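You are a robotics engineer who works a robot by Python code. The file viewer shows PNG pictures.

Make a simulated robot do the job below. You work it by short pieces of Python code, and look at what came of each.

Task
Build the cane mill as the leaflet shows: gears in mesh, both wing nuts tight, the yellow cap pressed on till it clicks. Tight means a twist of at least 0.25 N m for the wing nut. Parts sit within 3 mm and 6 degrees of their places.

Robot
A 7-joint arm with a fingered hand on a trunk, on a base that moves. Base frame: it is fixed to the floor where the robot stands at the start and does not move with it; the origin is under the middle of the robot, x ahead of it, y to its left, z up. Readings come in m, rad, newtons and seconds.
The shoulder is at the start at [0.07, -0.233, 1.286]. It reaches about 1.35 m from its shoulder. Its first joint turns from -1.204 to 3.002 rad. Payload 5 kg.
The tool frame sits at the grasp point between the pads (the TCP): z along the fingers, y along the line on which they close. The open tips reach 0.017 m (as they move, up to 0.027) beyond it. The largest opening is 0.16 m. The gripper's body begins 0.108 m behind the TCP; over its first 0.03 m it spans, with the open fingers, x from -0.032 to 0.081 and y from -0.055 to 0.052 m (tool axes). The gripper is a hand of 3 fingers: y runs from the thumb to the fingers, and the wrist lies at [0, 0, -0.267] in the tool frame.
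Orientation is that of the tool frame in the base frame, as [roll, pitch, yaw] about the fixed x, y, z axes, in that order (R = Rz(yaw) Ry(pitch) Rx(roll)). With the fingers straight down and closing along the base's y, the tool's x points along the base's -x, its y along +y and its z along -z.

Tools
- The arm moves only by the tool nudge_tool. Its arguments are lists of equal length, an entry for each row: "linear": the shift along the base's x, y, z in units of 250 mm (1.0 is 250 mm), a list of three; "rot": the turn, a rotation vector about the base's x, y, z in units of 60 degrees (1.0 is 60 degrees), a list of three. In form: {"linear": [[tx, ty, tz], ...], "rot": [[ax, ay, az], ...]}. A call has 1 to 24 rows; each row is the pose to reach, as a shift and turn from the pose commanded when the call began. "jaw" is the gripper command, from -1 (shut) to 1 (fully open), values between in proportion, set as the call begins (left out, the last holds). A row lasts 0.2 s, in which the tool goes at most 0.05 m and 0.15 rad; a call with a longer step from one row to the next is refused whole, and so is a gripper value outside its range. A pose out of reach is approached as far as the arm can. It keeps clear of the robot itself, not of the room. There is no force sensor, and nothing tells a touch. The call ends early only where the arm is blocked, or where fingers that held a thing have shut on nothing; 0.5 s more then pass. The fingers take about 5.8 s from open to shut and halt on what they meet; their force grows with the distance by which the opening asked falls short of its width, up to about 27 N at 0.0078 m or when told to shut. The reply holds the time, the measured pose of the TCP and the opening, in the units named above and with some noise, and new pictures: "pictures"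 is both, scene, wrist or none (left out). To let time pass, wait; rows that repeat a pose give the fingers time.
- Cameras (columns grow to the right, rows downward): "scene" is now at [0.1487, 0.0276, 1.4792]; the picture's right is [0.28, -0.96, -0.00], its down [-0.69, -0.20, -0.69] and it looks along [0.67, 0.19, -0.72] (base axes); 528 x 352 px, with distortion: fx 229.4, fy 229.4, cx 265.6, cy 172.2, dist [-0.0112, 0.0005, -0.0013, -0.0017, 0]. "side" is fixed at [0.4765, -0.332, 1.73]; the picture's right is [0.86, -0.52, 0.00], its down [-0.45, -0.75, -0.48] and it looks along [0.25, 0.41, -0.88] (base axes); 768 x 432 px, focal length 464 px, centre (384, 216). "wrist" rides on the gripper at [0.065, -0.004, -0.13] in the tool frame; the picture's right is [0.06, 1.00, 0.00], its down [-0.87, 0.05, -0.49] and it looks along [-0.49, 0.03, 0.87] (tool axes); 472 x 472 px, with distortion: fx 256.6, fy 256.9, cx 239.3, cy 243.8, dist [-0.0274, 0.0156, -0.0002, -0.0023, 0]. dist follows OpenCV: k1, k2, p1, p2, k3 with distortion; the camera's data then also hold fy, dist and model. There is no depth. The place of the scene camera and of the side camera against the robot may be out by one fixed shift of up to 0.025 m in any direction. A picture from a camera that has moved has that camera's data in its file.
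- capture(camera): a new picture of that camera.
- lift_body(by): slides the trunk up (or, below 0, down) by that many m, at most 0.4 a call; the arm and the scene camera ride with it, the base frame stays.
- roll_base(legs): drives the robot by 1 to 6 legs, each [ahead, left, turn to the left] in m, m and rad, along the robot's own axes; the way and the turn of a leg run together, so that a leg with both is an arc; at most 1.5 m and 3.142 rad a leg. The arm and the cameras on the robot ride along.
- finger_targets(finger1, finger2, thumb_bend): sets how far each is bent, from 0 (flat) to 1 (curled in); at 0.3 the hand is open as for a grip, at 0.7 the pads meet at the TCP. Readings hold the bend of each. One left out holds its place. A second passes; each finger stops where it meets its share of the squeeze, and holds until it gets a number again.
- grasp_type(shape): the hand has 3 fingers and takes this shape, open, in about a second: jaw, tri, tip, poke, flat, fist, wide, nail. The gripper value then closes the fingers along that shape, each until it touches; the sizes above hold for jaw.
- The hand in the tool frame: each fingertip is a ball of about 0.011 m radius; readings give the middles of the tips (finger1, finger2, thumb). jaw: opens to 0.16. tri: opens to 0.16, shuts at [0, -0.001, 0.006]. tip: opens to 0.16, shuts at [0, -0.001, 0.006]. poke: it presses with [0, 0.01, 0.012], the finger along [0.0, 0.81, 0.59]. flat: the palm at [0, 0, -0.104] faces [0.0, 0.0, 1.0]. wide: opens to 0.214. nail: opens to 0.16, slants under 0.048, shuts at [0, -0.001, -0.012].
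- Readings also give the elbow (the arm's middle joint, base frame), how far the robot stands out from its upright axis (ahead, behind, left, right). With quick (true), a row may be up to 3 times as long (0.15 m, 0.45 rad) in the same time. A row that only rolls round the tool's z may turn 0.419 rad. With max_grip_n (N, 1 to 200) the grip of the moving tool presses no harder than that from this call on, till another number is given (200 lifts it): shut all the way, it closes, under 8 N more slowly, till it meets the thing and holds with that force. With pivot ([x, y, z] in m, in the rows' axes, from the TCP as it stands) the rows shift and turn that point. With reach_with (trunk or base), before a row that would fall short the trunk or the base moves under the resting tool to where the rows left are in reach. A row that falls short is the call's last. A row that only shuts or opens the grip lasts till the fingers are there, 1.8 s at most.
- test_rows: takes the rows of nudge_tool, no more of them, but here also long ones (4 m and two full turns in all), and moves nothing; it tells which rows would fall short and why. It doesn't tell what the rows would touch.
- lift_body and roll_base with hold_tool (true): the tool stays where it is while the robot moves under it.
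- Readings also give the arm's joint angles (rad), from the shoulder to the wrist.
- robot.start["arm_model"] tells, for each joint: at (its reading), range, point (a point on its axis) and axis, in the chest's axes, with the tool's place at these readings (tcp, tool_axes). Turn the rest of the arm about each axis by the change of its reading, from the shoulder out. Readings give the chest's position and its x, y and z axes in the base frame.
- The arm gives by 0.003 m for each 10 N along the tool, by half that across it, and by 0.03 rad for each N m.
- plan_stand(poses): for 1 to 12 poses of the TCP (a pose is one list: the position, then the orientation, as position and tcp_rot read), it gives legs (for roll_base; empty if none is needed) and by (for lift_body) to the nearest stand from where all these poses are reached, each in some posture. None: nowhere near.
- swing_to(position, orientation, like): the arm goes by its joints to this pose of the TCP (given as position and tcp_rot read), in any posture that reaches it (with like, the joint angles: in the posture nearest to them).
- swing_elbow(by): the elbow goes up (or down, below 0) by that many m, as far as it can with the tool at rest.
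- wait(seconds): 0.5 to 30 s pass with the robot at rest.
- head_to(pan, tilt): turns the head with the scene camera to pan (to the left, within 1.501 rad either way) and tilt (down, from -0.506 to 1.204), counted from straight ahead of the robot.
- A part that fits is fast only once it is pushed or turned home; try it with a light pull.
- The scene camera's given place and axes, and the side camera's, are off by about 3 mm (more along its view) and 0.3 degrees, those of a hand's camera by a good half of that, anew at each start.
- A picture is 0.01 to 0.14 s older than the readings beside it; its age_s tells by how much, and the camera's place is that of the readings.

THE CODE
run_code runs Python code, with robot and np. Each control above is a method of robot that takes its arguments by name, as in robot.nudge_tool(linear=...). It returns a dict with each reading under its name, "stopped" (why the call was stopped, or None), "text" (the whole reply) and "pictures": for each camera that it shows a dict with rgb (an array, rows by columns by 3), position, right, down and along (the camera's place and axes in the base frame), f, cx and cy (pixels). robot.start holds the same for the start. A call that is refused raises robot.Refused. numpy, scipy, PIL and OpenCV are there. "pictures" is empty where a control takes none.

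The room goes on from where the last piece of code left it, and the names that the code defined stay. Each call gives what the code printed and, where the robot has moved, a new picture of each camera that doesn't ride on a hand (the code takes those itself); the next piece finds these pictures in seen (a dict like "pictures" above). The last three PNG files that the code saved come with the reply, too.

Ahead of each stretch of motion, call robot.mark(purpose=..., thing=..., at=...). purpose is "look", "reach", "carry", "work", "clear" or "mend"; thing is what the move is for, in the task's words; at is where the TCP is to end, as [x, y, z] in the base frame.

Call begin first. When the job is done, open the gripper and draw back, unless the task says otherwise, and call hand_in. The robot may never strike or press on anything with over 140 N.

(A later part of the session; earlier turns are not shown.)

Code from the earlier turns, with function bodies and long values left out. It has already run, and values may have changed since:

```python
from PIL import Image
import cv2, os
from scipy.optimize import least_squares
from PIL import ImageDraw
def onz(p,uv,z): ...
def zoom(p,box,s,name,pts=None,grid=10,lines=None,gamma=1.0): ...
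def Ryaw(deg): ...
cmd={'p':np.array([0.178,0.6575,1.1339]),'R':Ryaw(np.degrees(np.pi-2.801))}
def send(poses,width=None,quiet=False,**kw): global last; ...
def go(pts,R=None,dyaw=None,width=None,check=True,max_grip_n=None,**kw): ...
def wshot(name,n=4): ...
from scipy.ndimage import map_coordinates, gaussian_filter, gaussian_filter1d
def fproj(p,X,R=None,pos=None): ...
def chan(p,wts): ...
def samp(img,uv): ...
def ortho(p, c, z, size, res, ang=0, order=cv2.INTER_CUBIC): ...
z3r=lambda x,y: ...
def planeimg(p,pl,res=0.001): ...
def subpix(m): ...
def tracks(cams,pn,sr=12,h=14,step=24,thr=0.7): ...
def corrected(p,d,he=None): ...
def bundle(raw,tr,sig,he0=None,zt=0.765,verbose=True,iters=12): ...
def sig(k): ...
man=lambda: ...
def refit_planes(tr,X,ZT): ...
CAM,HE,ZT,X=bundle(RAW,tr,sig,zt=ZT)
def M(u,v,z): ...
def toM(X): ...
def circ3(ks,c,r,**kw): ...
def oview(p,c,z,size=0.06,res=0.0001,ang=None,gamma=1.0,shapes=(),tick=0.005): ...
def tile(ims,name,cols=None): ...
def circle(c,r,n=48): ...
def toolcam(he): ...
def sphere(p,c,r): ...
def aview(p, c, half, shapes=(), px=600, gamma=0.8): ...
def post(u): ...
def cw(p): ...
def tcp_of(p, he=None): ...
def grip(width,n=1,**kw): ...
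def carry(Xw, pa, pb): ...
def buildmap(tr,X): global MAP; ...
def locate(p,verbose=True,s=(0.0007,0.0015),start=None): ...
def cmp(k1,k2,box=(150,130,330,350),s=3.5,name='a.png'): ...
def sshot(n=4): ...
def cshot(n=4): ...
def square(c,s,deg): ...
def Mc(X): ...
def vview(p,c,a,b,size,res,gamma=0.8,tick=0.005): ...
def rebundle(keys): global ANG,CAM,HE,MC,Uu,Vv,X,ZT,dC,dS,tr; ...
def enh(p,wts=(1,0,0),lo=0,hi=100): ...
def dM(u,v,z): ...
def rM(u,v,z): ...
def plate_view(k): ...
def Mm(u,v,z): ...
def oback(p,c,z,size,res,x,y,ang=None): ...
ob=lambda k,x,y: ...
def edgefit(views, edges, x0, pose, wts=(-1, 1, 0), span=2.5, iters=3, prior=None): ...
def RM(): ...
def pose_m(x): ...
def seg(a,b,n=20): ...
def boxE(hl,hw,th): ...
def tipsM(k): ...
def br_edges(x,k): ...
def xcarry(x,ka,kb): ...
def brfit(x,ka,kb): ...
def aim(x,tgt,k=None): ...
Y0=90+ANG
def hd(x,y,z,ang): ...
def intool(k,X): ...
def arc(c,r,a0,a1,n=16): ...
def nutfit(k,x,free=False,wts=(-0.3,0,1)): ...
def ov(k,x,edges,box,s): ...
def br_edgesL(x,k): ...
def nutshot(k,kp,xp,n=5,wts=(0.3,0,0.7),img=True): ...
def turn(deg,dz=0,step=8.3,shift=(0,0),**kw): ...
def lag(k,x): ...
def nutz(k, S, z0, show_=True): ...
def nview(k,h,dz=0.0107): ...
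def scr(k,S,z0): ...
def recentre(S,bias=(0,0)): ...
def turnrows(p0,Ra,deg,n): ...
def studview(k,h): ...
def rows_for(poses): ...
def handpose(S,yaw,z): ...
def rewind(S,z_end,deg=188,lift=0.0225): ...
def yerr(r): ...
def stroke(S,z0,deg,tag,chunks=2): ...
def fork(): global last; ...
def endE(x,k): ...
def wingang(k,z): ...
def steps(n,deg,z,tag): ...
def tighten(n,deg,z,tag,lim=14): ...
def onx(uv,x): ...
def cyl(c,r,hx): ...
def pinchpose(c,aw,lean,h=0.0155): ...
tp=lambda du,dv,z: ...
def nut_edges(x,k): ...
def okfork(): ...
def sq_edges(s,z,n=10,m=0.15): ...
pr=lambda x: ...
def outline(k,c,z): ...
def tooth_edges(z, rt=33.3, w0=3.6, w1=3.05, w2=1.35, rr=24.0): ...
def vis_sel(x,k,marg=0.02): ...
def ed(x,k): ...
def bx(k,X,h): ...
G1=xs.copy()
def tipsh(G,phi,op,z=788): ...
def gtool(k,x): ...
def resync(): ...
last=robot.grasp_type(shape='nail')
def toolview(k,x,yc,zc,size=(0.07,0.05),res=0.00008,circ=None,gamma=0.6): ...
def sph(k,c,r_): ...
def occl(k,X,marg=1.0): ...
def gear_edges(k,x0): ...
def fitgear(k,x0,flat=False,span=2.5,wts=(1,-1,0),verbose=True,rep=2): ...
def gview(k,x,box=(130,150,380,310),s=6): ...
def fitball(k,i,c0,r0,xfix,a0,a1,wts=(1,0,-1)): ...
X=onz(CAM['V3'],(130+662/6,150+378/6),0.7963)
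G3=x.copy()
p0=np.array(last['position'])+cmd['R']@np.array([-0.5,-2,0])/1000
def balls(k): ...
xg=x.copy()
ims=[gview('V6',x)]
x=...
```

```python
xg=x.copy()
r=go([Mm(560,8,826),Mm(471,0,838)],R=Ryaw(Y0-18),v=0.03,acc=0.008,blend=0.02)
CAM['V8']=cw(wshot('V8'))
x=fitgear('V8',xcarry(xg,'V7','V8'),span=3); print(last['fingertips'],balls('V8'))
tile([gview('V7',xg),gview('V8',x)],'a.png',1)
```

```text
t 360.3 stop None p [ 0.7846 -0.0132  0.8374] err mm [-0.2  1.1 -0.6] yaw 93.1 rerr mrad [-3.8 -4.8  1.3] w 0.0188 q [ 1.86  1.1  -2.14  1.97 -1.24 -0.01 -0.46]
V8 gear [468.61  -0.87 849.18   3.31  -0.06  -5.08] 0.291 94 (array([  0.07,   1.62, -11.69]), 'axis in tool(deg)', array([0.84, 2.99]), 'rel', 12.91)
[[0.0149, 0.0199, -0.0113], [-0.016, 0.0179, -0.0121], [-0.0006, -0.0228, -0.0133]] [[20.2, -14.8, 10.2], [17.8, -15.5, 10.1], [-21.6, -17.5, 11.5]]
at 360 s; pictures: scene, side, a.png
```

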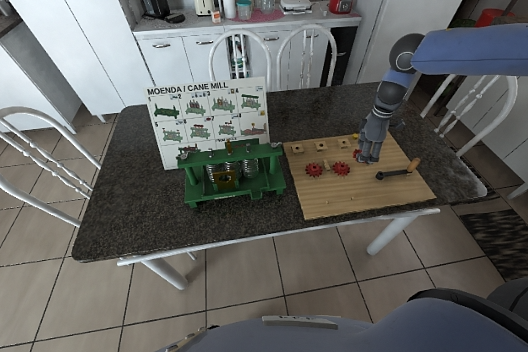

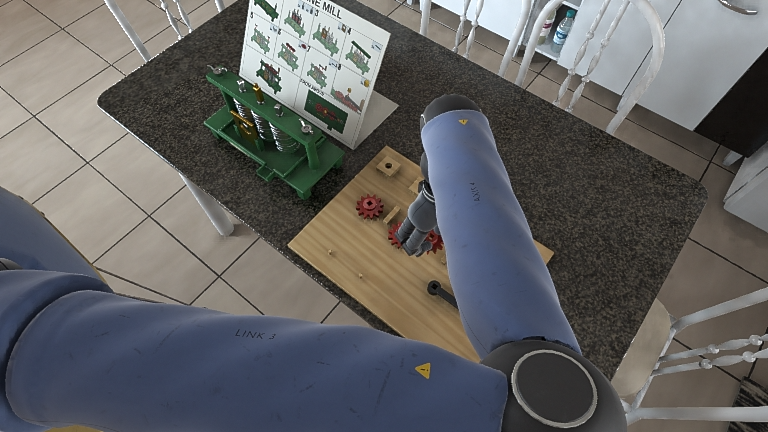

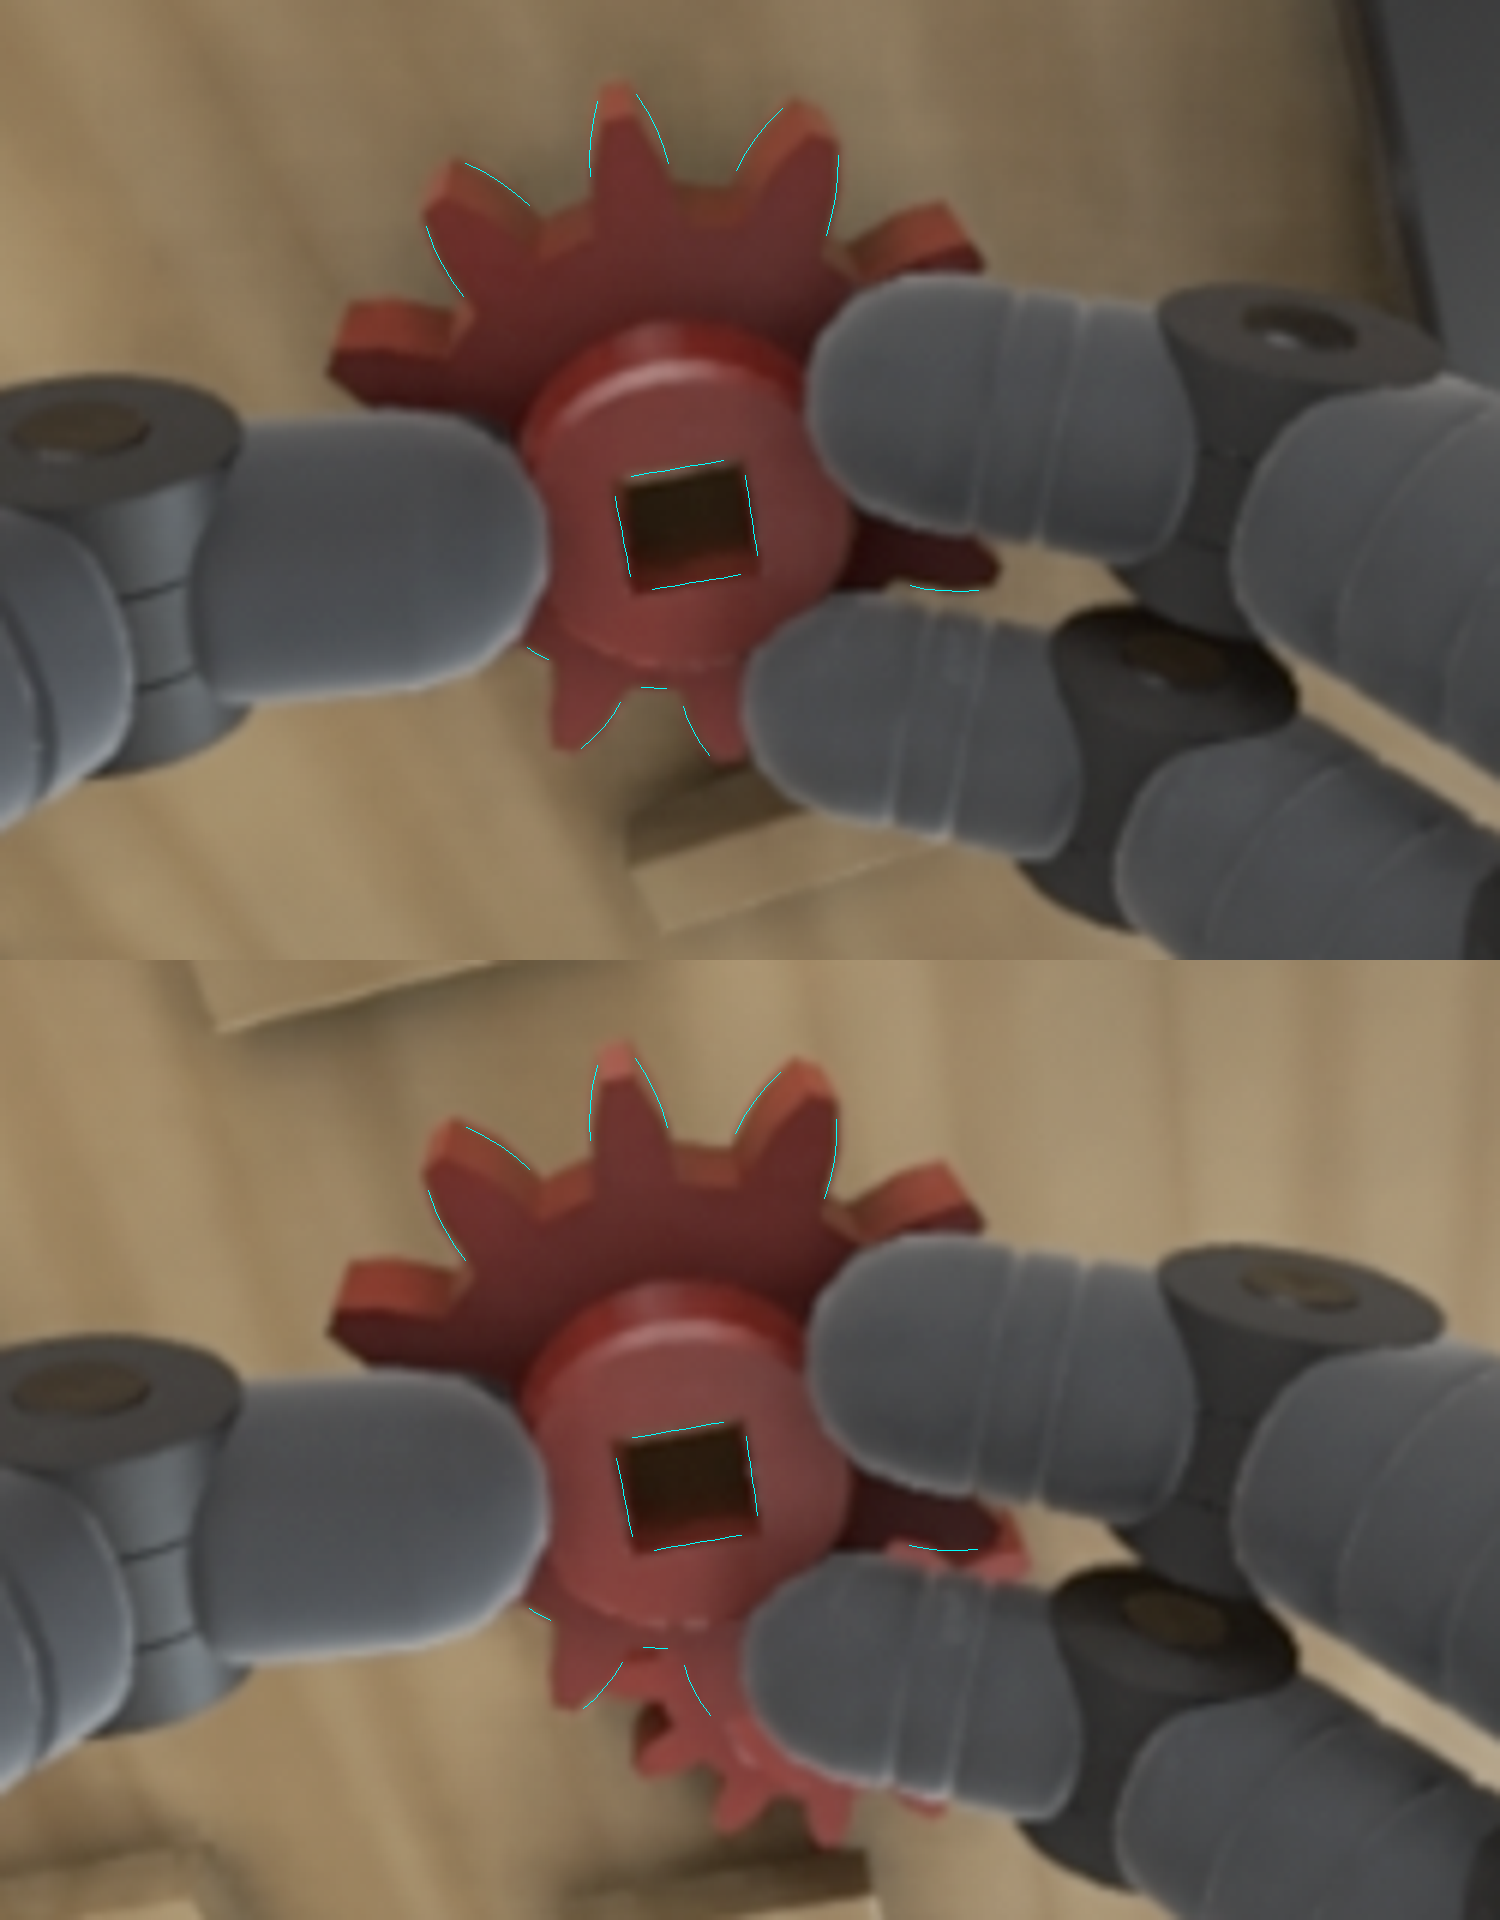

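```python
Pt,Rt=aim(xg,[132,0,1012,0,0,15],'V7')
r=go([Mm(300,0,985),Mm(220,0,1000),Pt],R=Rt,v=0.04,acc=0.008,blend=0.09)
CAM['W']=locate(wshot('W',6))
x=fitgear('W',xcarry(xg,'V7','W'),span=3); print(last['fingertips'],balls('W'))
tile([Image.fromarray(CAM['W']['rgb']).resize((944,944),Image.BICUBIC),gview('W',x,(160,150,320,340),5)],'a.png')
```

```text
t 363.7 stop None p [0.6649 0.3031 0.9995] err mm [1.1 0.1 0.1] yaw 113.3 rerr mrad [-0.1 -1.9 -0.1] w 0.0189 q [ 2.05  0.55 -2.02  2.09 -1.23  0.3  -0.14]
locate n 201 med 0.08 d [-0.8  0.1 -0.2  0.6  0.3  0.8] | tcpM [130.6   1.7 999.8] tcp-cmd [0.5 1.2 0.4] rot [-1.  -2.8 -2. ]
W gear [ 131.37    1.35 1012.95   -1.48   -0.33   15.19] 0.209 91 (array([  0.98,   0.99, -13.12]), 'axis in tool(deg)', array([0.22, 1.22]), 'rel', 13.07)
[[0.0149, 0.0199, -0.0113], [-0.0152, 0.0174, -0.0125], [0.0008, -0.0232, -0.0134]] [[20.6, -15.0, 10.8], [18.8, -17.6, 11.6], [-22.1, -17.0, 11.5]]
at 364 s; pictures: scene, side, a.png
```

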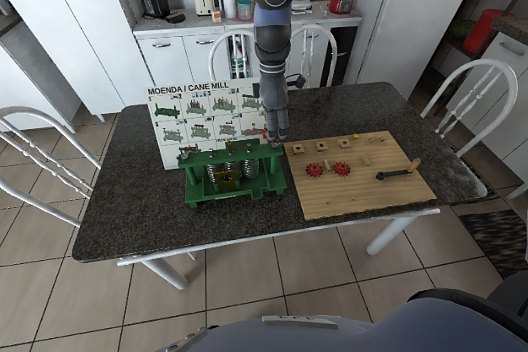

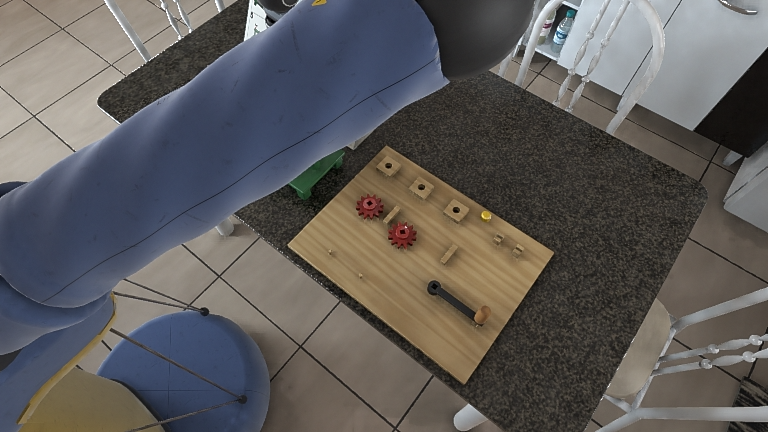

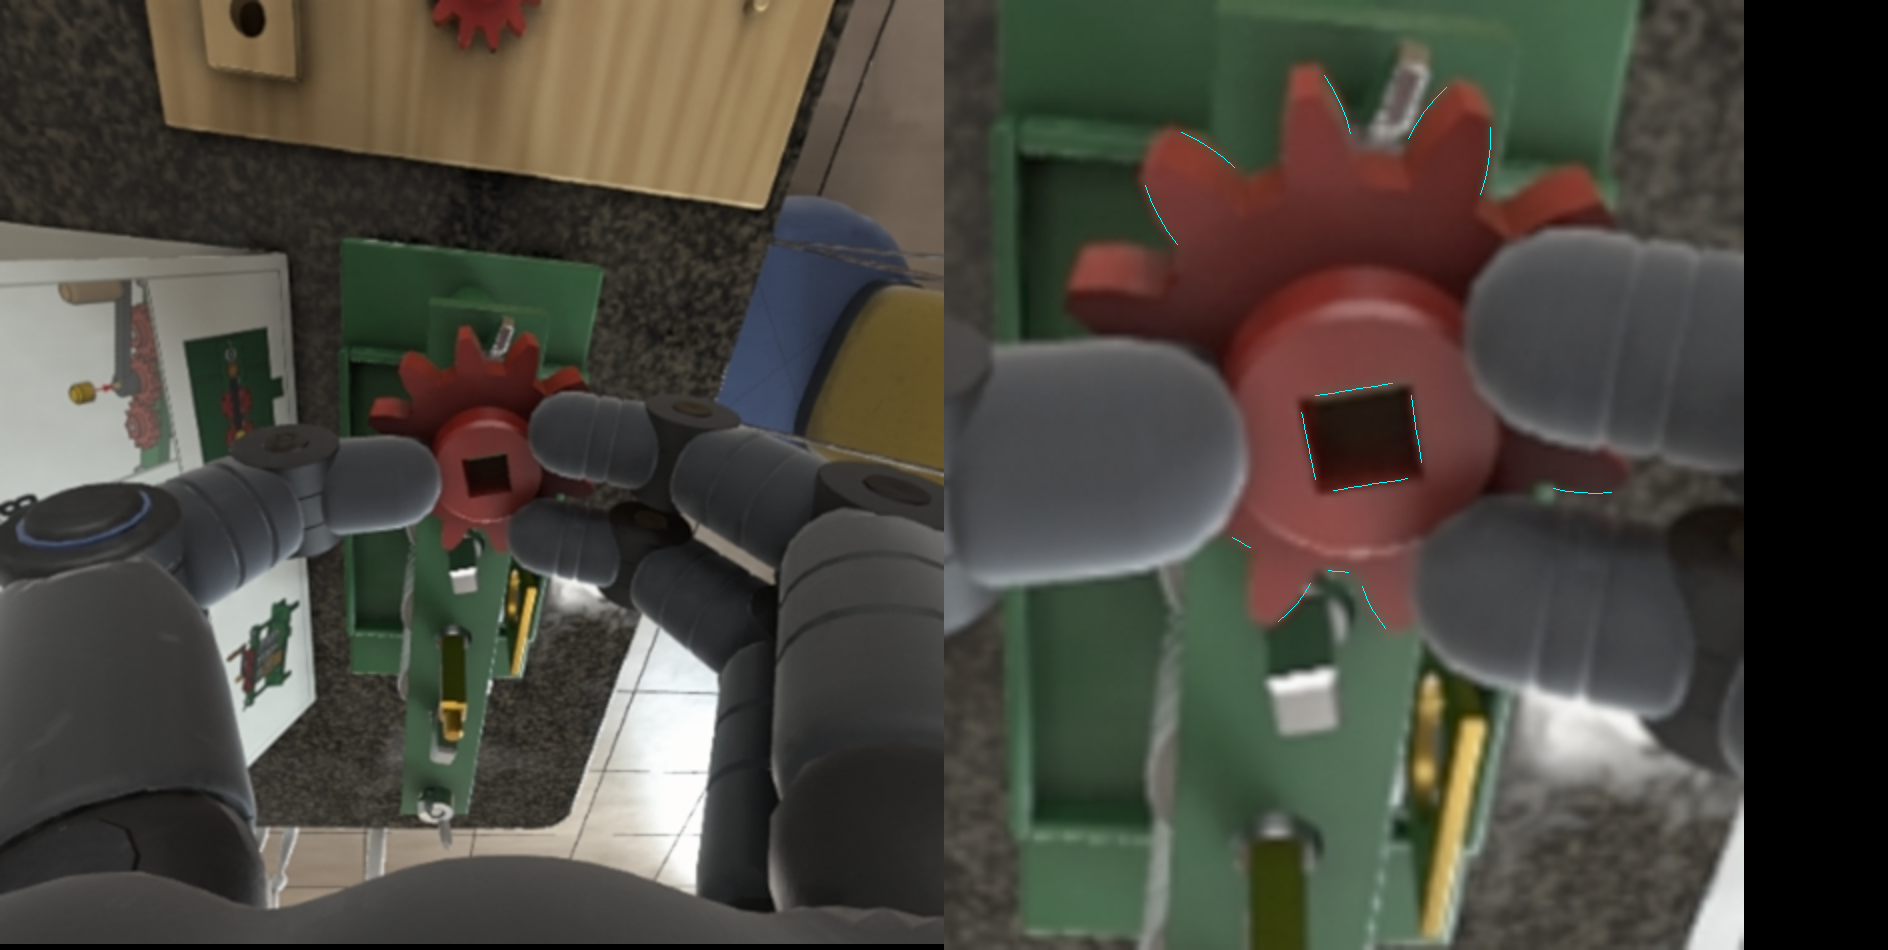

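```python
def lin(k): return (CAM[k]['rgb']/255.)**2.2
def gpoly(g):
    rt,rr,w0,w1,w2=g[:5]; r=np.linspace(np.sqrt(rr**2-w0**2),rt,6); hw=np.polyval(np.polyfit([r[0],(r[0]+rt)/2,rt],[w0,w1,w2],2),r); P=[]
    for i in range(12):
        a=np.radians(30*i); e=np.array([np.cos(a),np.sin(a)]); t=np.array([-np.sin(a),np.cos(a)])
        P+=list(r[:,None]*e-hw[:,None]*t)+list((r[:,None]*e+hw[:,None]*t)[::-1])
    return np.array(P)
def gall(g):
    rt,rr,w0,w1,w2,zt,th,hs=g; E=[]
    r0=np.sqrt(rr**2-w0**2); r=np.linspace(r0+1.5,rt-1.0,5); hw=np.polyval(np.polyfit([r0,(r0+rt)/2,rt],[w0,w1,w2],2),r)
    for z in (zt,zt-th):
        for i in range(12):
            a=np.radians(30*i); e=np.array([np.cos(a),np.sin(a),0]); t=np.array([-np.sin(a),np.cos(a),0])
            for s in (1,-1): E.append(r[:,None]*e+s*hw[:,None]*t+[0,0,z])
            E.append(arc([0,0,z],rr,30*i+12,30*i+18,3))
    return E+sq_edges(hs,0,8,0.2)
from matplotlib.path import Path as MPath
```

```text
Traceback (most recent call last):
  File "code118", line 17, in <module>
    from matplotlib.path import Path as MPath
ModuleNotFoundError: No module named 'matplotlib'
at 364 s; pictures: none, as the robot has not moved
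```

```python
GG=np.array([33.3,23.6,3.6,3.05,1.15,-10.2,12,11.3])
def gmask(g):
    m=np.zeros((800,800),np.uint8); cv2.fillPoly(m,[np.round((gpoly(g)*10+400)*16).astype(np.int32)],1,shift=4); return m
def gvis(k,x,g):
    R,t=pose_m(x); cp=np.linalg.solve(R,CAM[k]['position']-t); m=cv2.erode(gmask(g),np.ones((3,3),np.uint8)); out=[]; EE=gall(g)
    UV=[fproj(CAM[k],E@R.T+t) for E in EE]
    for j,E in enumerate(EE):
        d=cp-E; d/=d[:,2:3]; s=np.linspace(0.3,23,80); Y=E[:,None]+s[None,:,None]*d[:,None]
        ij=np.clip(np.round(Y[...,:2]*10+400).astype(int),0,799)
        hid=((m[ij[...,1],ij[...,0]]>0)&(Y[...,2]<g[5])).any(1)
        if j<72: hid|=((np.hypot(Y[...,0],Y[...,1])<16)&(Y[...,2]<0)).any(1)
        out.append(~hid&~occl(k,E@R.T+t))
    for j in range(36):   # top and bottom edge too near each other in the picture
        T=np.gradient(UV[j],axis=0); N=np.c_[T[:,1],-T[:,0]]; N/=np.linalg.norm(N,axis=1)[:,None]; sep=np.abs(((UV[j+36]-UV[j])*N).sum(1))
        both=out[j+36]&(sep<3.0); out[j]=out[j]&~both; out[j+36]=out[j+36]&~(sep<1.5)
    return out
def gfit(ks,xs,g,free_g=False,flat=False,span=2.0,iters=3,verbose=True,ret=False):
    xs=[np.r_[x[:6],0,0] for x in xs]; g=np.array(g,float); L={k:lin(k) for k in ks}; x0=[x.copy() for x in xs]; g0=g.copy()
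    def P2(k,x,g): R,t=pose_m(x); return [fproj(CAM[k],E@R.T+t) for E in gall(g)]
    def Pc(k,x,EE): R,t=pose_m(x); return fproj(CAM[k],EE@R.T+t)
    for it in range(iters):
        D=[]
        for k,x in zip(ks,xs):
            V=gvis(k,x,g); UV=P2(k,x,g); N=[]
            for uv in UV: T=np.gradient(uv,axis=0); n=np.c_[T[:,1],-T[:,0]]; N.append(n/np.linalg.norm(n,axis=1)[:,None])
            uv=np.concatenate(UV); N=np.concatenate(N); V=np.concatenate(V); s=np.linspace(-span-.6,span+.6,53)
            Q=(uv[:,None]+s[None,:,None]*N[:,None]).astype(np.float32); I=cv2.remap(L[k].astype(np.float32),Q[...,0],Q[...,1],cv2.INTER_CUBIC)
            gr=np.linalg.norm(np.gradient(gaussian_filter1d(I,3,axis=1),axis=1),axis=2)/(s[1]-s[0]); gr[:,:5]=0; gr[:,-5:]=0; j=gr.argmax(1)
            ok=V&(j>5)&(j<47)&(gr.max(1)>0.006); D.append((uv+s[j,None]*N,N,ok))
        def f(p):
            gg=p[-8:] if free_g else g; EE=np.concatenate(gall(gg)); r=[]
            for i,(k,(E,N,ok)) in enumerate(zip(ks,D)):
                x=p[6*i:6*i+6]; r+=[((Pc(k,x,EE)-E)*N).sum(1)[ok],(x[3:5]-x0[i][3:5])*(100 if flat else 0.02)]
            if free_g: r.append((gg-g0)*np.r_[100,[0.1]*7])
            return np.concatenate(r)
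        p=np.concatenate([x[:6] for x in xs]+([g] if free_g else [])); so=least_squares(f,p,loss='cauchy',f_scale=0.3); p=so.x
        xs=[p[6*i:6*i+6] for i in range(len(ks))]; g=p[-8:] if free_g else g; span=max(1.3,span*0.7)
    if verbose:
        for k,x,d in zip(ks,xs,D): print(k,np.round(x,2),int(d[2].sum()),round(np.median(np.abs(so.fun)),3),gtool(k,x))
    return (xs,g,D) if ret else (xs,g)
xV=[575.5,10.06,796.1,0,0,-8.86]
xs_,GG=gfit(['D','O','U2','V'],[G1[:6],G1[:6],[575.12,10.4,796.2,0,0,-12.34],xV],GG,free_g=True,flat=True); print(np.round(GG,2))
xV6=[577.31,11.91,795.9,0.34,0.13,-15.]
xs_,_,D=gfit(['V','V5','V6','V7','V8','W'],[xV,xV6,xV6,xg,xcarry(xg,'V7','V8'),x],GG,ret=True)
def gshow(k,d,box=(170,150,310,290),s=6): 
    im=zoom(CAM[k],box,s,'t.jpg',grid=0,gamma=0.8); dr=ImageDraw.Draw(im)
    for u,v in d[0][d[2]]: X_,Y_=(u-box[0]+.5)*s,(v-box[1]+.5)*s; dr.ellipse([X_-1,Y_-1,X_+1,Y_+1],fill=(0,255,255))
    return im
tile([gshow('V7',D[3]),gshow('W',D[5])],'a.png')
tile([oview(CAM['W'],Mm(58,0,0),0.9667,0.03,0.00005,shapes=[square(Mm(58,0,966.7),0.009,15),square(Mm(58,0,964.7),0.011,15)]),oview(CAM['W'],Mm(0,0,0),0.985,0.03,0.00005,shapes=[square(Mm(0,0,985),0.009,0)]),oview(CAM['W'],Mm(-58,0,0),0.9667,0.03,0.00005,shapes=[square(Mm(-58,0,966.7),0.009,-15)])],'b.png')
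```

```text
D [299.17   9.09 800.54   0.    -0.   -13.88] 164 0.223 (array([ 34.94, 110.86,  56.44]), 'axis in tool(deg)', array([0.1, 0.1]), 'rel', -12.85)
O [298.99   6.1  799.28   0.    -0.   -13.9 ] 169 0.223 (array([ 42.59, -59.44,  22.62]), 'axis in tool(deg)', array([ 0.02, -0.02]), 'rel', -32.23)
U2 [576.84   9.79 799.95   0.     0.   -12.27] 188 0.223 (array([-0.55,  0.81,  7.12]), 'axis in tool(deg)', array([ 0.15, -0.33]), 'rel', 12.87)
V [577.3    9.39 800.09  -0.     0.    -8.8 ] 173 0.223 (array([ 2.46,  1.22, 17.46]), 'axis in tool(deg)', array([0.05, 0.02]), 'rel', 18.52)
[33.3  23.2   3.73  3.02  2.58 -9.78 11.57 11.59]
V [577.1    9.49 799.62  -0.14   0.25  -8.73] 208 0.24 (array([ 2.24,  1.23, 17.93]), 'axis in tool(deg)', array([ 0.24, -0.18]), 'rel', 18.59)
V5 [578.78  11.41 798.56  -0.3    0.25 -14.78] 141 0.24 (array([  1.88,   1.34, -16.29]), 'axis in tool(deg)', array([ 0.3 , -0.33]), 'rel', 12.53)
V6 [578.75  11.4  798.5   -0.13   0.48 -14.68] 122 0.24 (array([  1.97,   1.16, -16.46]), 'axis in tool(deg)', array([ 0.51, -0.12]), 'rel', 12.61)
V7 [579.76  10.21 821.31   2.06  -1.01 -14.26] 123 0.24 (array([  2.28,   1.26, -16.05]), 'axis in tool(deg)', array([-0.49,  2.21]), 'rel', 13.04)
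V8 [470.73  -1.19 853.38   2.61  -1.49  -5.28] 128 0.24 (array([  2.21,   1.26, -15.88]), 'axis in tool(deg)', array([-0.72,  2.62]), 'rel', 12.71)
W [ 132.5     1.6  1015.91   -1.61   -2.26   15.04] 125 0.24 (array([  2.17,   0.92, -16.07]), 'axis in tool(deg)', array([-1.69,  1.52]), 'rel', 12.82)
at 364 s; pictures: a.png, b.png
```

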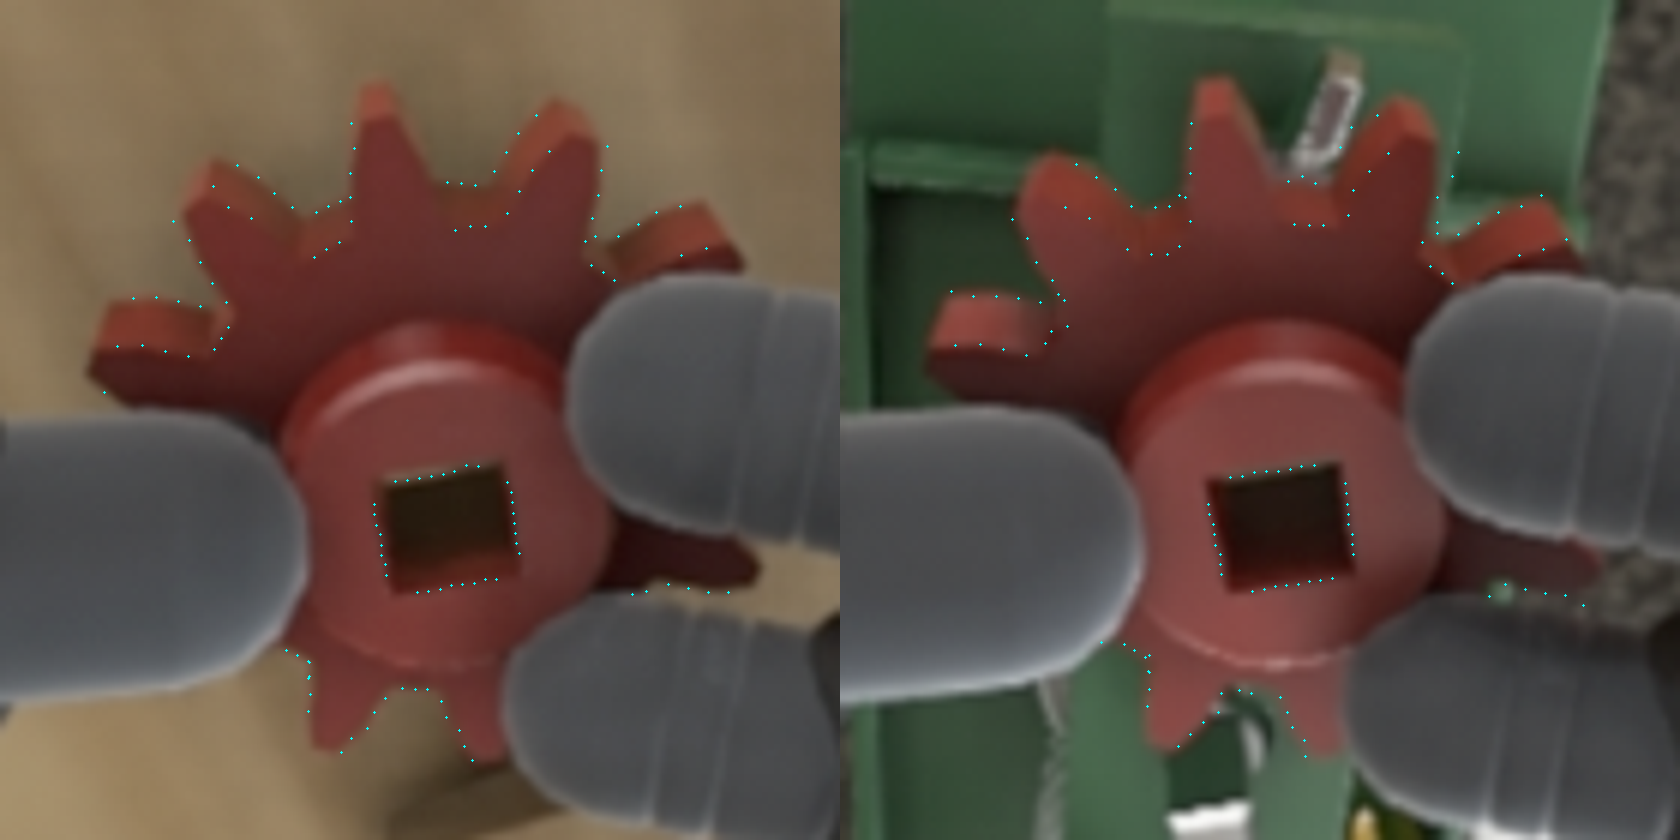

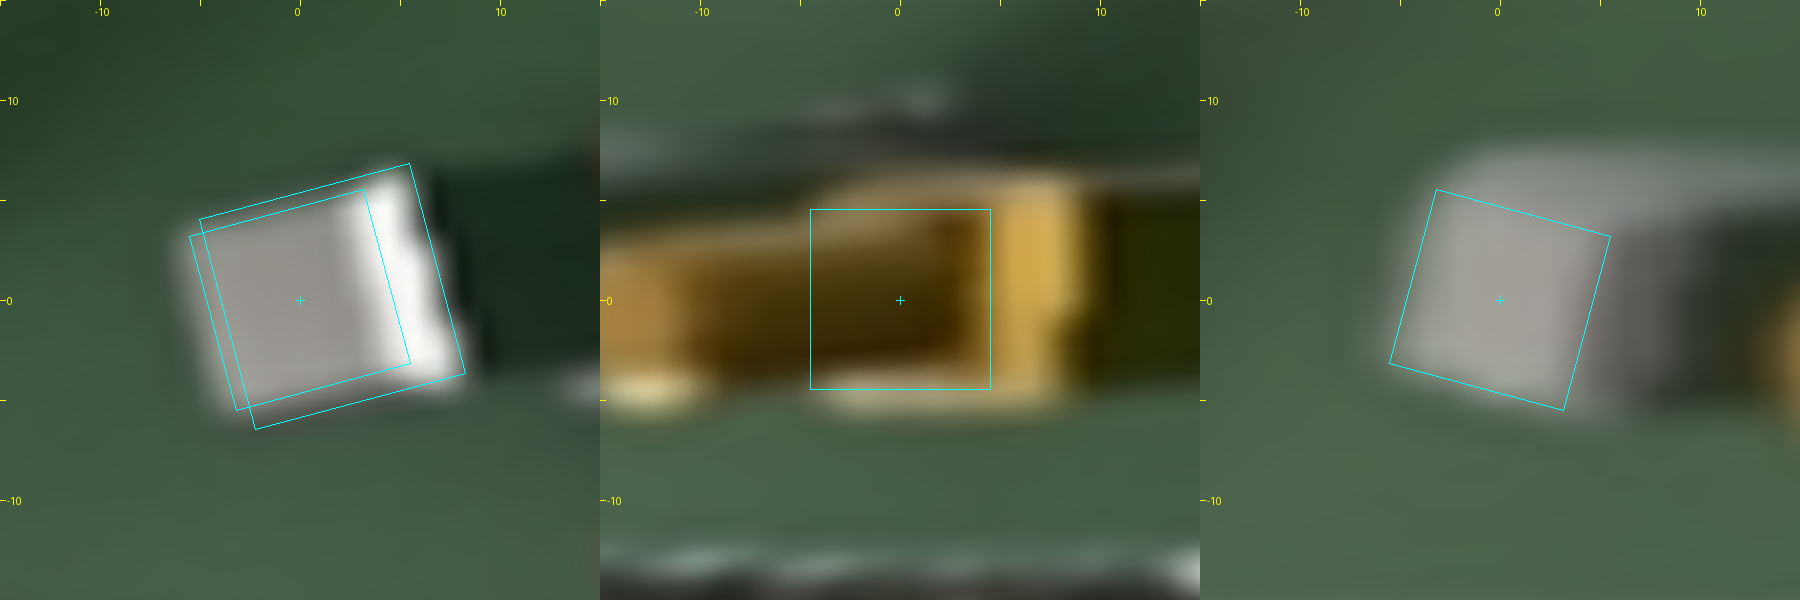

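```python
GG0=GG.copy(); GG=GG0*1.0235
# shorten to the real tip radius
rt,rr,w0,w1,w2=GG[:5]; r0=np.sqrt(rr**2-w0**2); pl=np.polyfit([r0,(r0+rt)/2,rt],[w0,w1,w2],2); GG[0]=33.2; GG[3]=np.polyval(pl,(r0+33.2)/2); GG[4]=1.2
xs_,GG=gfit(['D','O','U2','V'],[G1[:6],G1[:6],[575.12,10.4,796.2,0,0,-12.34],xV],GG,free_g=False,flat=True); print(np.round(GG,2))
xW=x.copy()
xs_,_,D=gfit(['V','V5','V6','V7','V8','W'],[xV,xV6,xV6,xg,xcarry(xg,'V7','V8'),xW],GG,ret=True)
tile([gshow('V7',D[3]),gshow('W',D[5])],'a.png')
cmp('V8','W',(170,150,310,290),6,'b.png')
```

```text
D [298.51   6.55 796.42   0.     0.   -13.77] 204 0.201 (array([ 34.31, 113.41,  60.57]), 'axis in tool(deg)', array([0.1, 0.1]), 'rel', -12.74)
O [298.12   7.11 795.78   0.     0.   -13.85] 216 0.201 (array([ 42.08, -60.67,  26.12]), 'axis in tool(deg)', array([ 0.02, -0.02]), 'rel', -32.18)
U2 [575.4   10.31 796.68   0.     0.   -12.35] 219 0.201 (array([-2.07,  0.97, 10.39]), 'axis in tool(deg)', array([ 0.15, -0.33]), 'rel', 12.8)
V [575.82   9.99 796.37   0.     0.    -8.84] 210 0.201 (array([ 0.87,  1.37, 21.18]), 'axis in tool(deg)', array([0.05, 0.02]), 'rel', 18.49)
[ 33.2   23.75   3.81   3.14   1.2  -10.01  11.84  11.86]
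V [575.77   9.97 796.22   0.1    0.08  -8.86] 209 0.203 (array([ 0.84,  1.4 , 21.33]), 'axis in tool(deg)', array([0.15, 0.09]), 'rel', 18.46)
V5 [577.53  11.87 796.11   0.2   -0.06 -14.89] 147 0.203 (array([  0.56,   1.5 , -13.85]), 'axis in tool(deg)', array([0.1 , 0.22]), 'rel', 12.41)
V6 [577.45  11.91 795.93   0.06  -0.03 -14.97] 130 0.203 (array([  0.58,   1.3 , -13.89]), 'axis in tool(deg)', array([0.04, 0.17]), 'rel', 12.32)
V7 [578.41  10.69 818.7    2.27  -1.03 -14.38] 130 0.203 (array([  0.86,   1.44, -13.44]), 'axis in tool(deg)', array([-0.46,  2.42]), 'rel', 12.91)
V8 [469.39  -0.93 850.84   2.51  -1.42  -5.1 ] 135 0.203 (array([  0.85,   1.43, -13.34]), 'axis in tool(deg)', array([-0.67,  2.51]), 'rel', 12.89)
W [ 131.      1.26 1012.71   -1.48   -2.02   15.13] 131 0.203 (array([  0.6 ,   1.06, -12.88]), 'axis in tool(deg)', array([-1.42,  1.6 ]), 'rel', 12.92)
at 364 s; pictures: a.png, b.png
```

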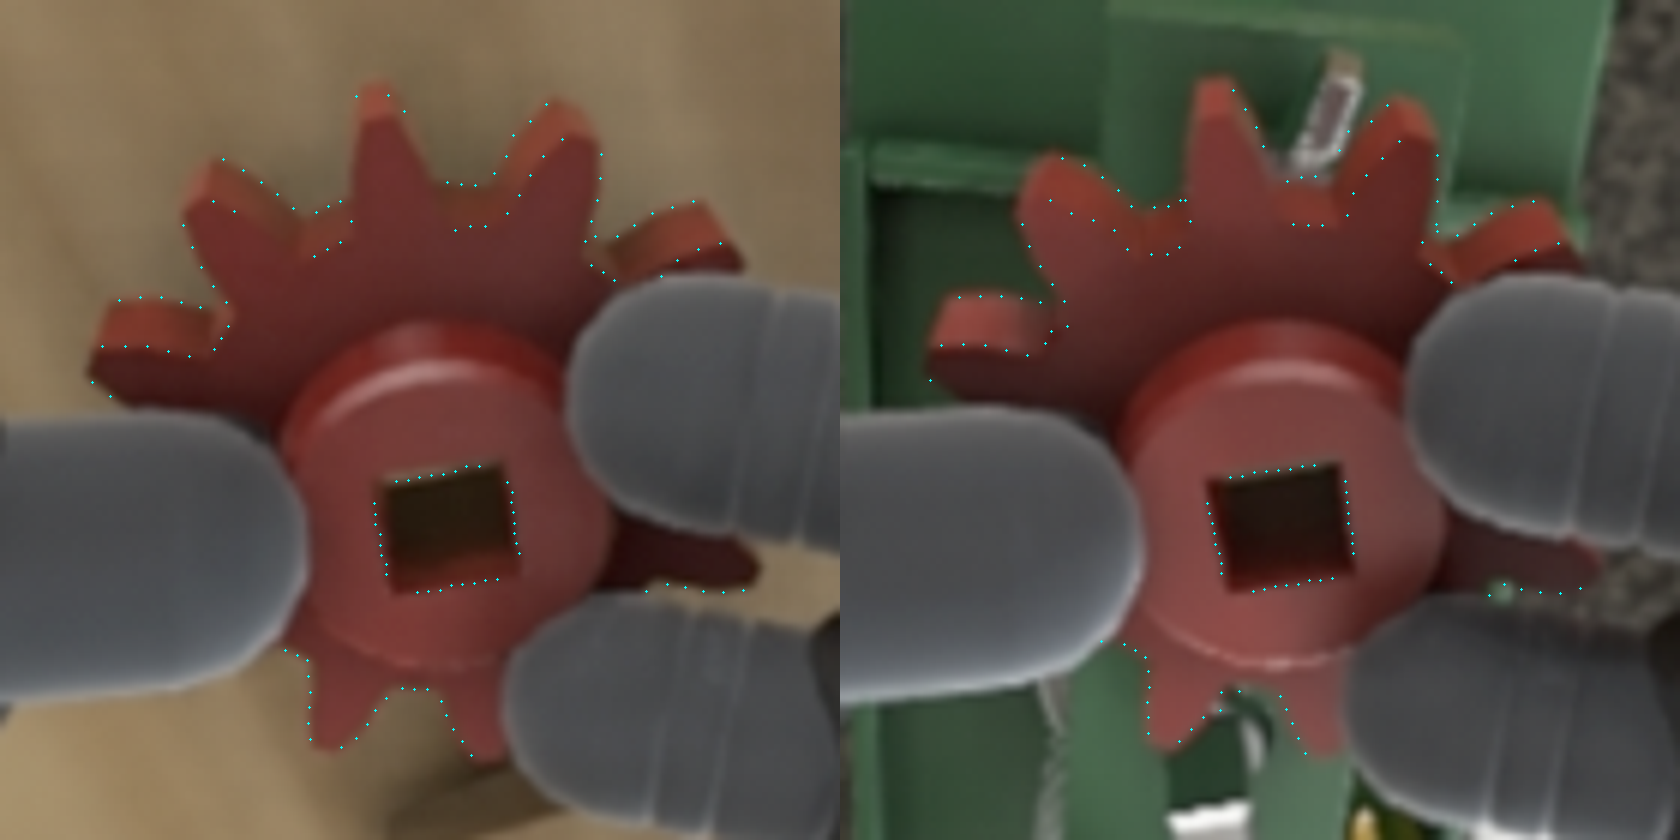

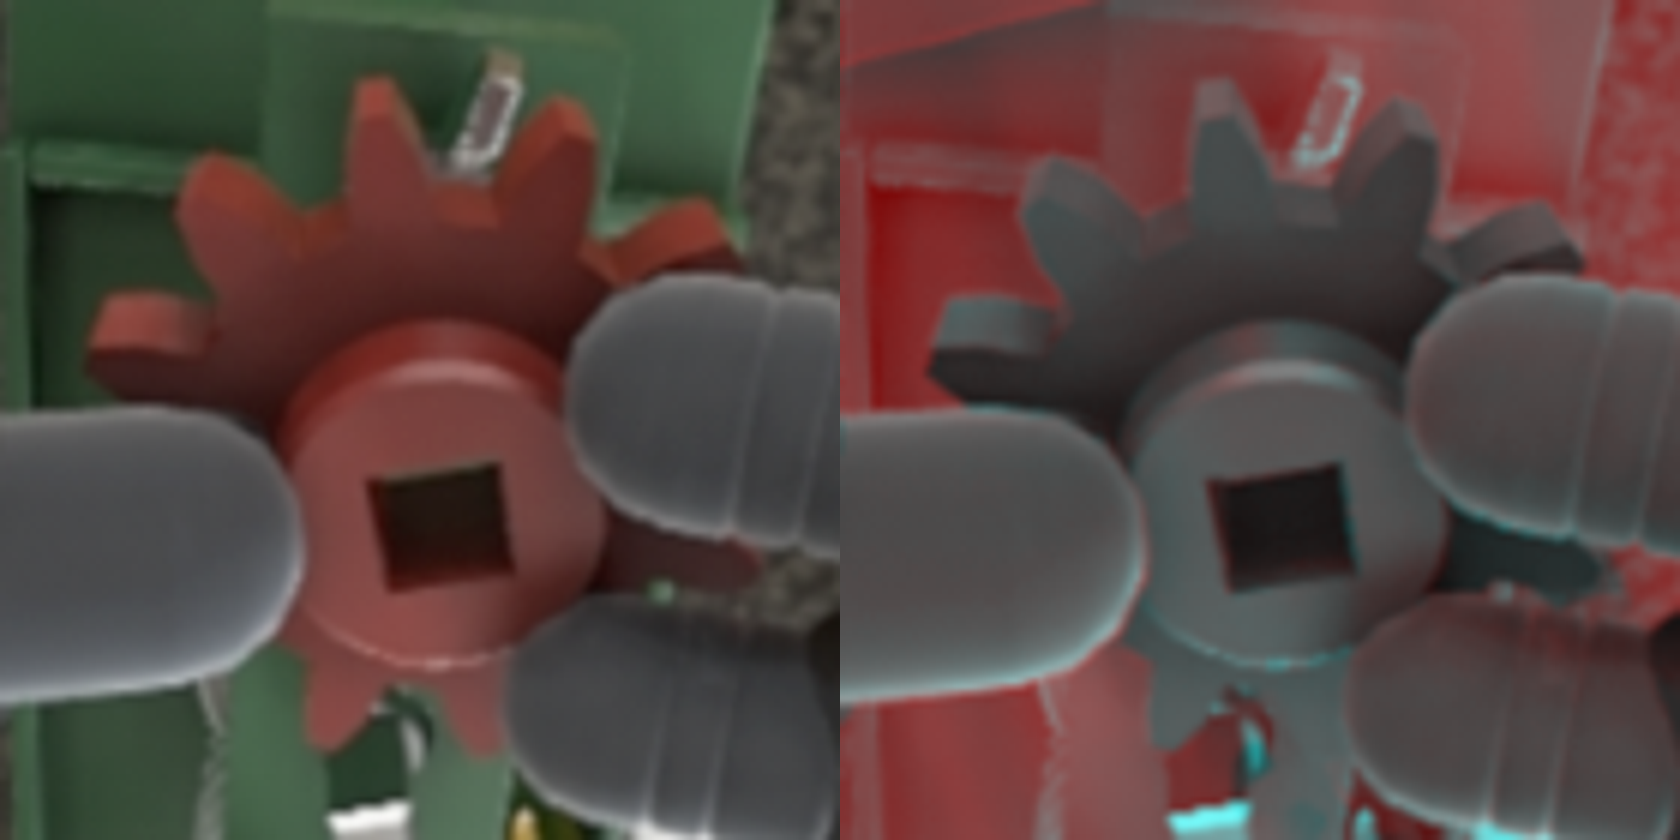

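```python
def gf(k,x0,flat=False,span=2.5,verbose=True):
    x=gfit([k],[np.array(x0,float)],GG,flat=flat,span=span,verbose=False,iters=2)[0][0]
    return gfit([k],[x],GG,flat=flat,span=1.6,verbose=verbose,iters=2)[0][0]
def gbot(x): R,t=pose_m(x); return np.round(toM(R@np.array([0,0,-22.])+t)*1000,2)
xg=xs_[5].copy(); xg[4]+=0.4
Pt,Rt=aim(xg,[57.8,0,992,0,0,15],'W')
r=go([Pt+dM(12,0,9),Pt],R=Rt,v=0.02,acc=0.005,blend=0.015)
CAM['W2']=locate(wshot('W2',6))
x=gf('W2',xcarry(xg,'W','W2')); print(gbot(x),last['fingertips'])
tile([Image.fromarray(CAM['W2']['rgb']).resize((944,944),Image.BICUBIC),gview('W2',x,(160,150,320,340),5)],'a.png')
```

```text
t 365.8 stop None p [0.636  0.373  0.9793] err mm [-1.   0.5  0.2] yaw 113.2 rerr mrad [ 7.9 -0.8  2.6] w 0.0189 q [ 1.99  0.45 -1.98  2.07 -1.18  0.25 -0.04]
locate n 188 med 0.06 d [ 0.8 -0.1 -0.4  2.4 -0.2  0.4] | tcpM [ 56.9   1.  980.2] tcp-cmd [0.3 0.1 1.1] rot [ 6.4 -1.8  2.1]
W2 [ 57.92   0.29 993.22   0.31   0.2   14.97] 126 0.205 (array([  0.7 ,   1.01, -13.03]), 'axis in tool(deg)', array([-1.07,  1.53]), 'rel', 12.79)
[ 57.82   0.39 971.22] [[0.0149, 0.0199, -0.0113], [-0.0152, 0.0174, -0.0125], [0.0008, -0.0232, -0.0134]]
at 366 s; pictures: scene, side, a.png
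```

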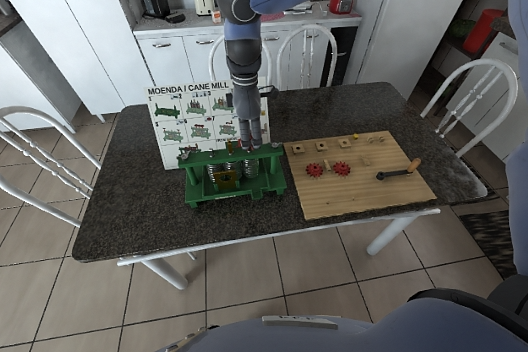

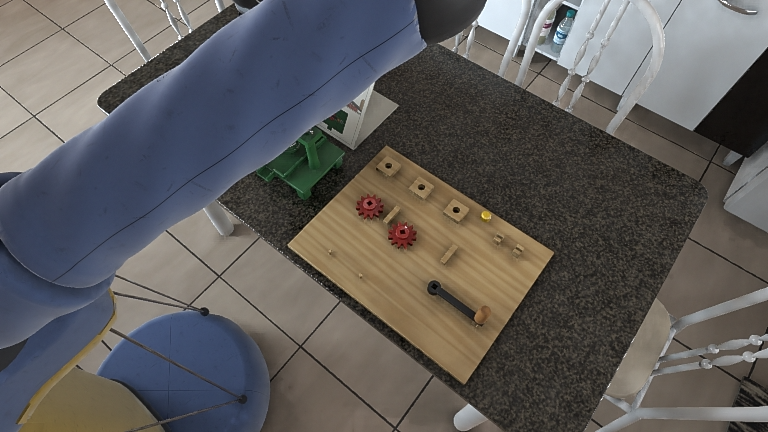

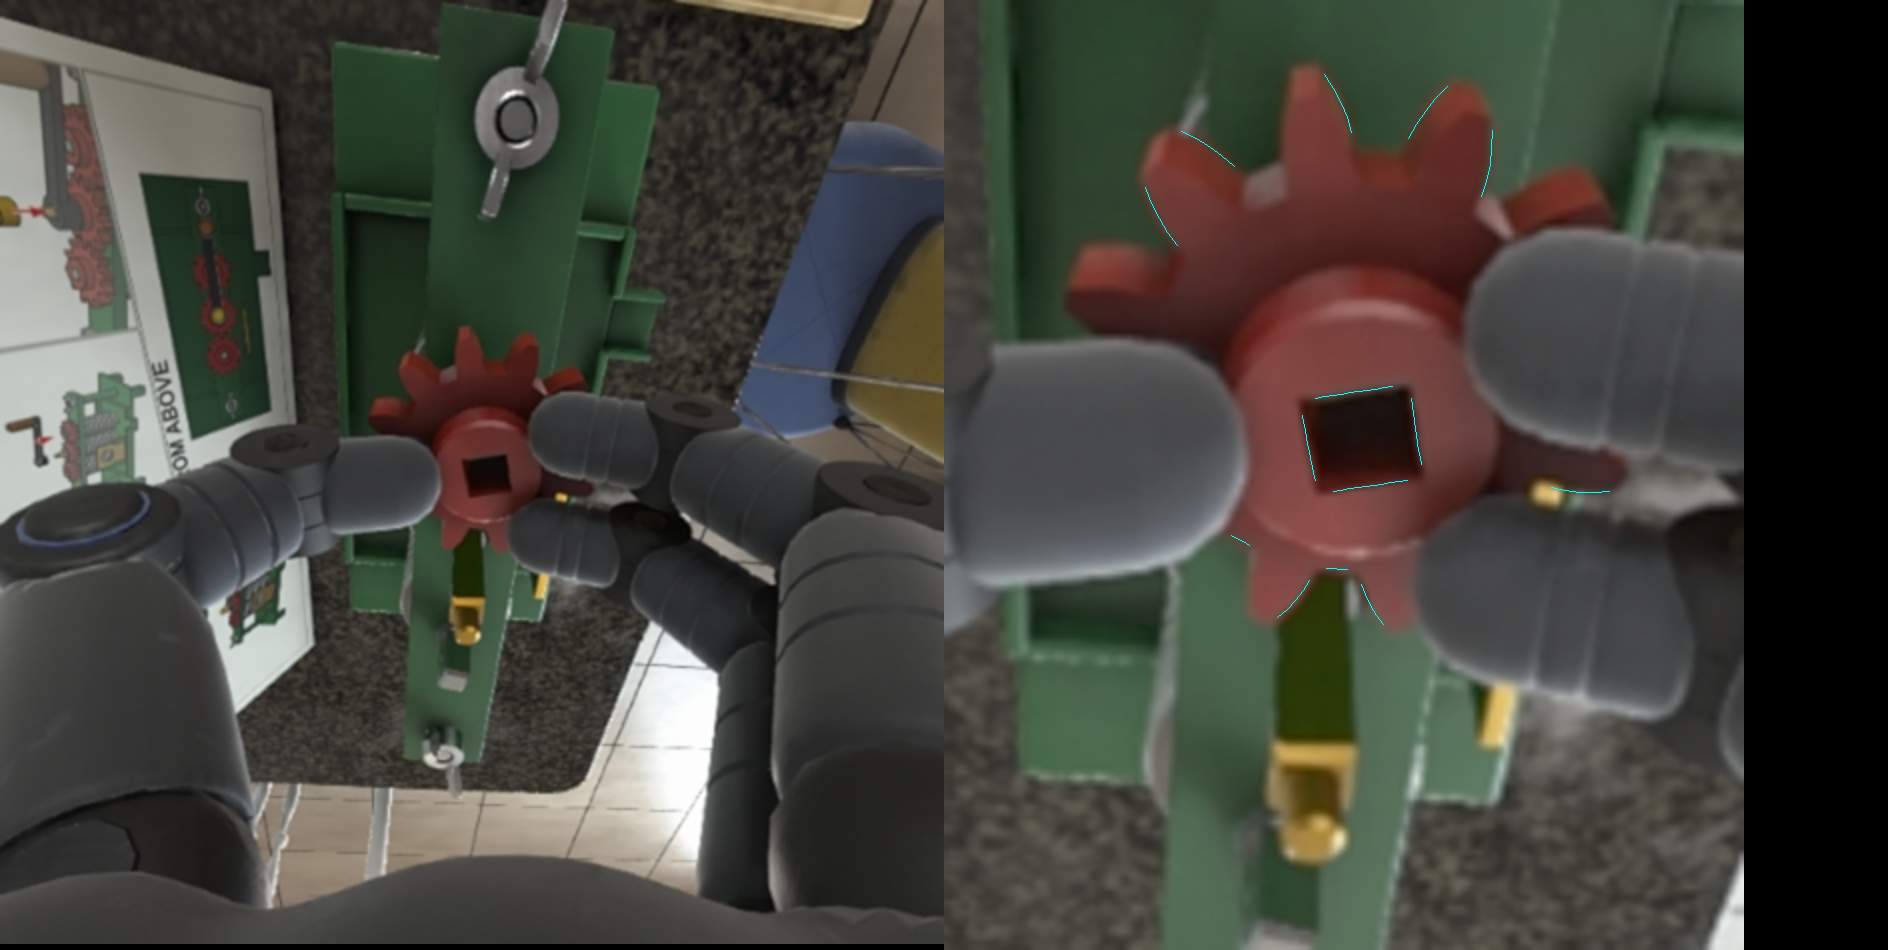

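```python
xg=x.copy()
r=go([cmd['p']+dM(0,-0.3,-10)],v=0.004,acc=0.002)
CAM['W3']=locate(wshot('W3',6))
x=gf('W3',xcarry(xg,'W2','W3')); print(gbot(x),last['fingertips']); k='W3'
if last['position'][2]-cmd['p'][2]<0.0017 and gbot(x)[2]<963.5:
    xg=x.copy()
    r=go([cmd['p']+dM(0.5*(57.8-x[0]),-0.5*x[1],961.5-x[2])],v=0.006,acc=0.002)
    CAM['W4']=locate(wshot('W4',6))
    x=gf('W4',xcarry(xg,'W3','W4')); print(gbot(x),last['fingertips']); k='W4'
tile([Image.fromarray(CAM[k]['rgb']).resize((944,944),Image.BICUBIC),gview(k,x,(160,150,320,340),5)],'a.png')
```

```text
t 366.7 stop None p [0.636  0.3736 0.9694] err mm [-0.7  1.2  0.3] yaw 113.2 rerr mrad [ 7.9 -0.8  2.6] w 0.0189 q [ 1.98  0.44 -1.98  2.07 -1.18  0.24 -0.05]
locate n 183 med 0.06 d [-0.2 -0.1 -0.4 -1.1  1.8  0.3] | tcpM [ 56.2   0.9 970.5] tcp-cmd [0.2 0.9 1.4] rot [ 6.1 -1.2  1.9]
W3 [ 57.37   0.22 983.79   0.28   0.15  14.96] 129 0.21 (array([  0.88,   1.01, -13.31]), 'axis in tool(deg)', array([-1.12,  1.55]), 'rel', 12.79)
[ 57.29   0.31 961.79] [[0.0149, 0.0199, -0.0113], [-0.0152, 0.0174, -0.0125], [0.0008, -0.0232, -0.0134]]
t 368.4 stop None p [0.6359 0.3735 0.9518] err mm [-0.8  1.4  5. ] yaw 113.1 rerr mrad [ 6.4 -2.5  1.6] w 0.0200 q [ 1.95  0.44 -1.99  2.06 -1.17  0.2  -0.05]
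locate n 175 med 0.05 d [ 1.6  1.1  0.5 -0.3  0.6  1.2] | tcpM [ 56.5   0.4 951.7] tcp-cmd [-0.2  0.7  4.9] rot [ 6.6 -2.8  1.8]
W4 [ 57.59  -0.23 965.52  -0.17  -0.44  15.21] 126 0.221 (array([  0.78,   0.92, -13.86]), 'axis in tool(deg)', array([-1.78,  1.15]), 'rel', 13.03)
[ 57.77  -0.25 943.52] [[0.0149, 0.0199, -0.0113], [-0.0152, 0.0174, -0.0125], [0.0009, -0.0223, -0.0149]]
at 368 s; pictures: scene, side, a.png
```

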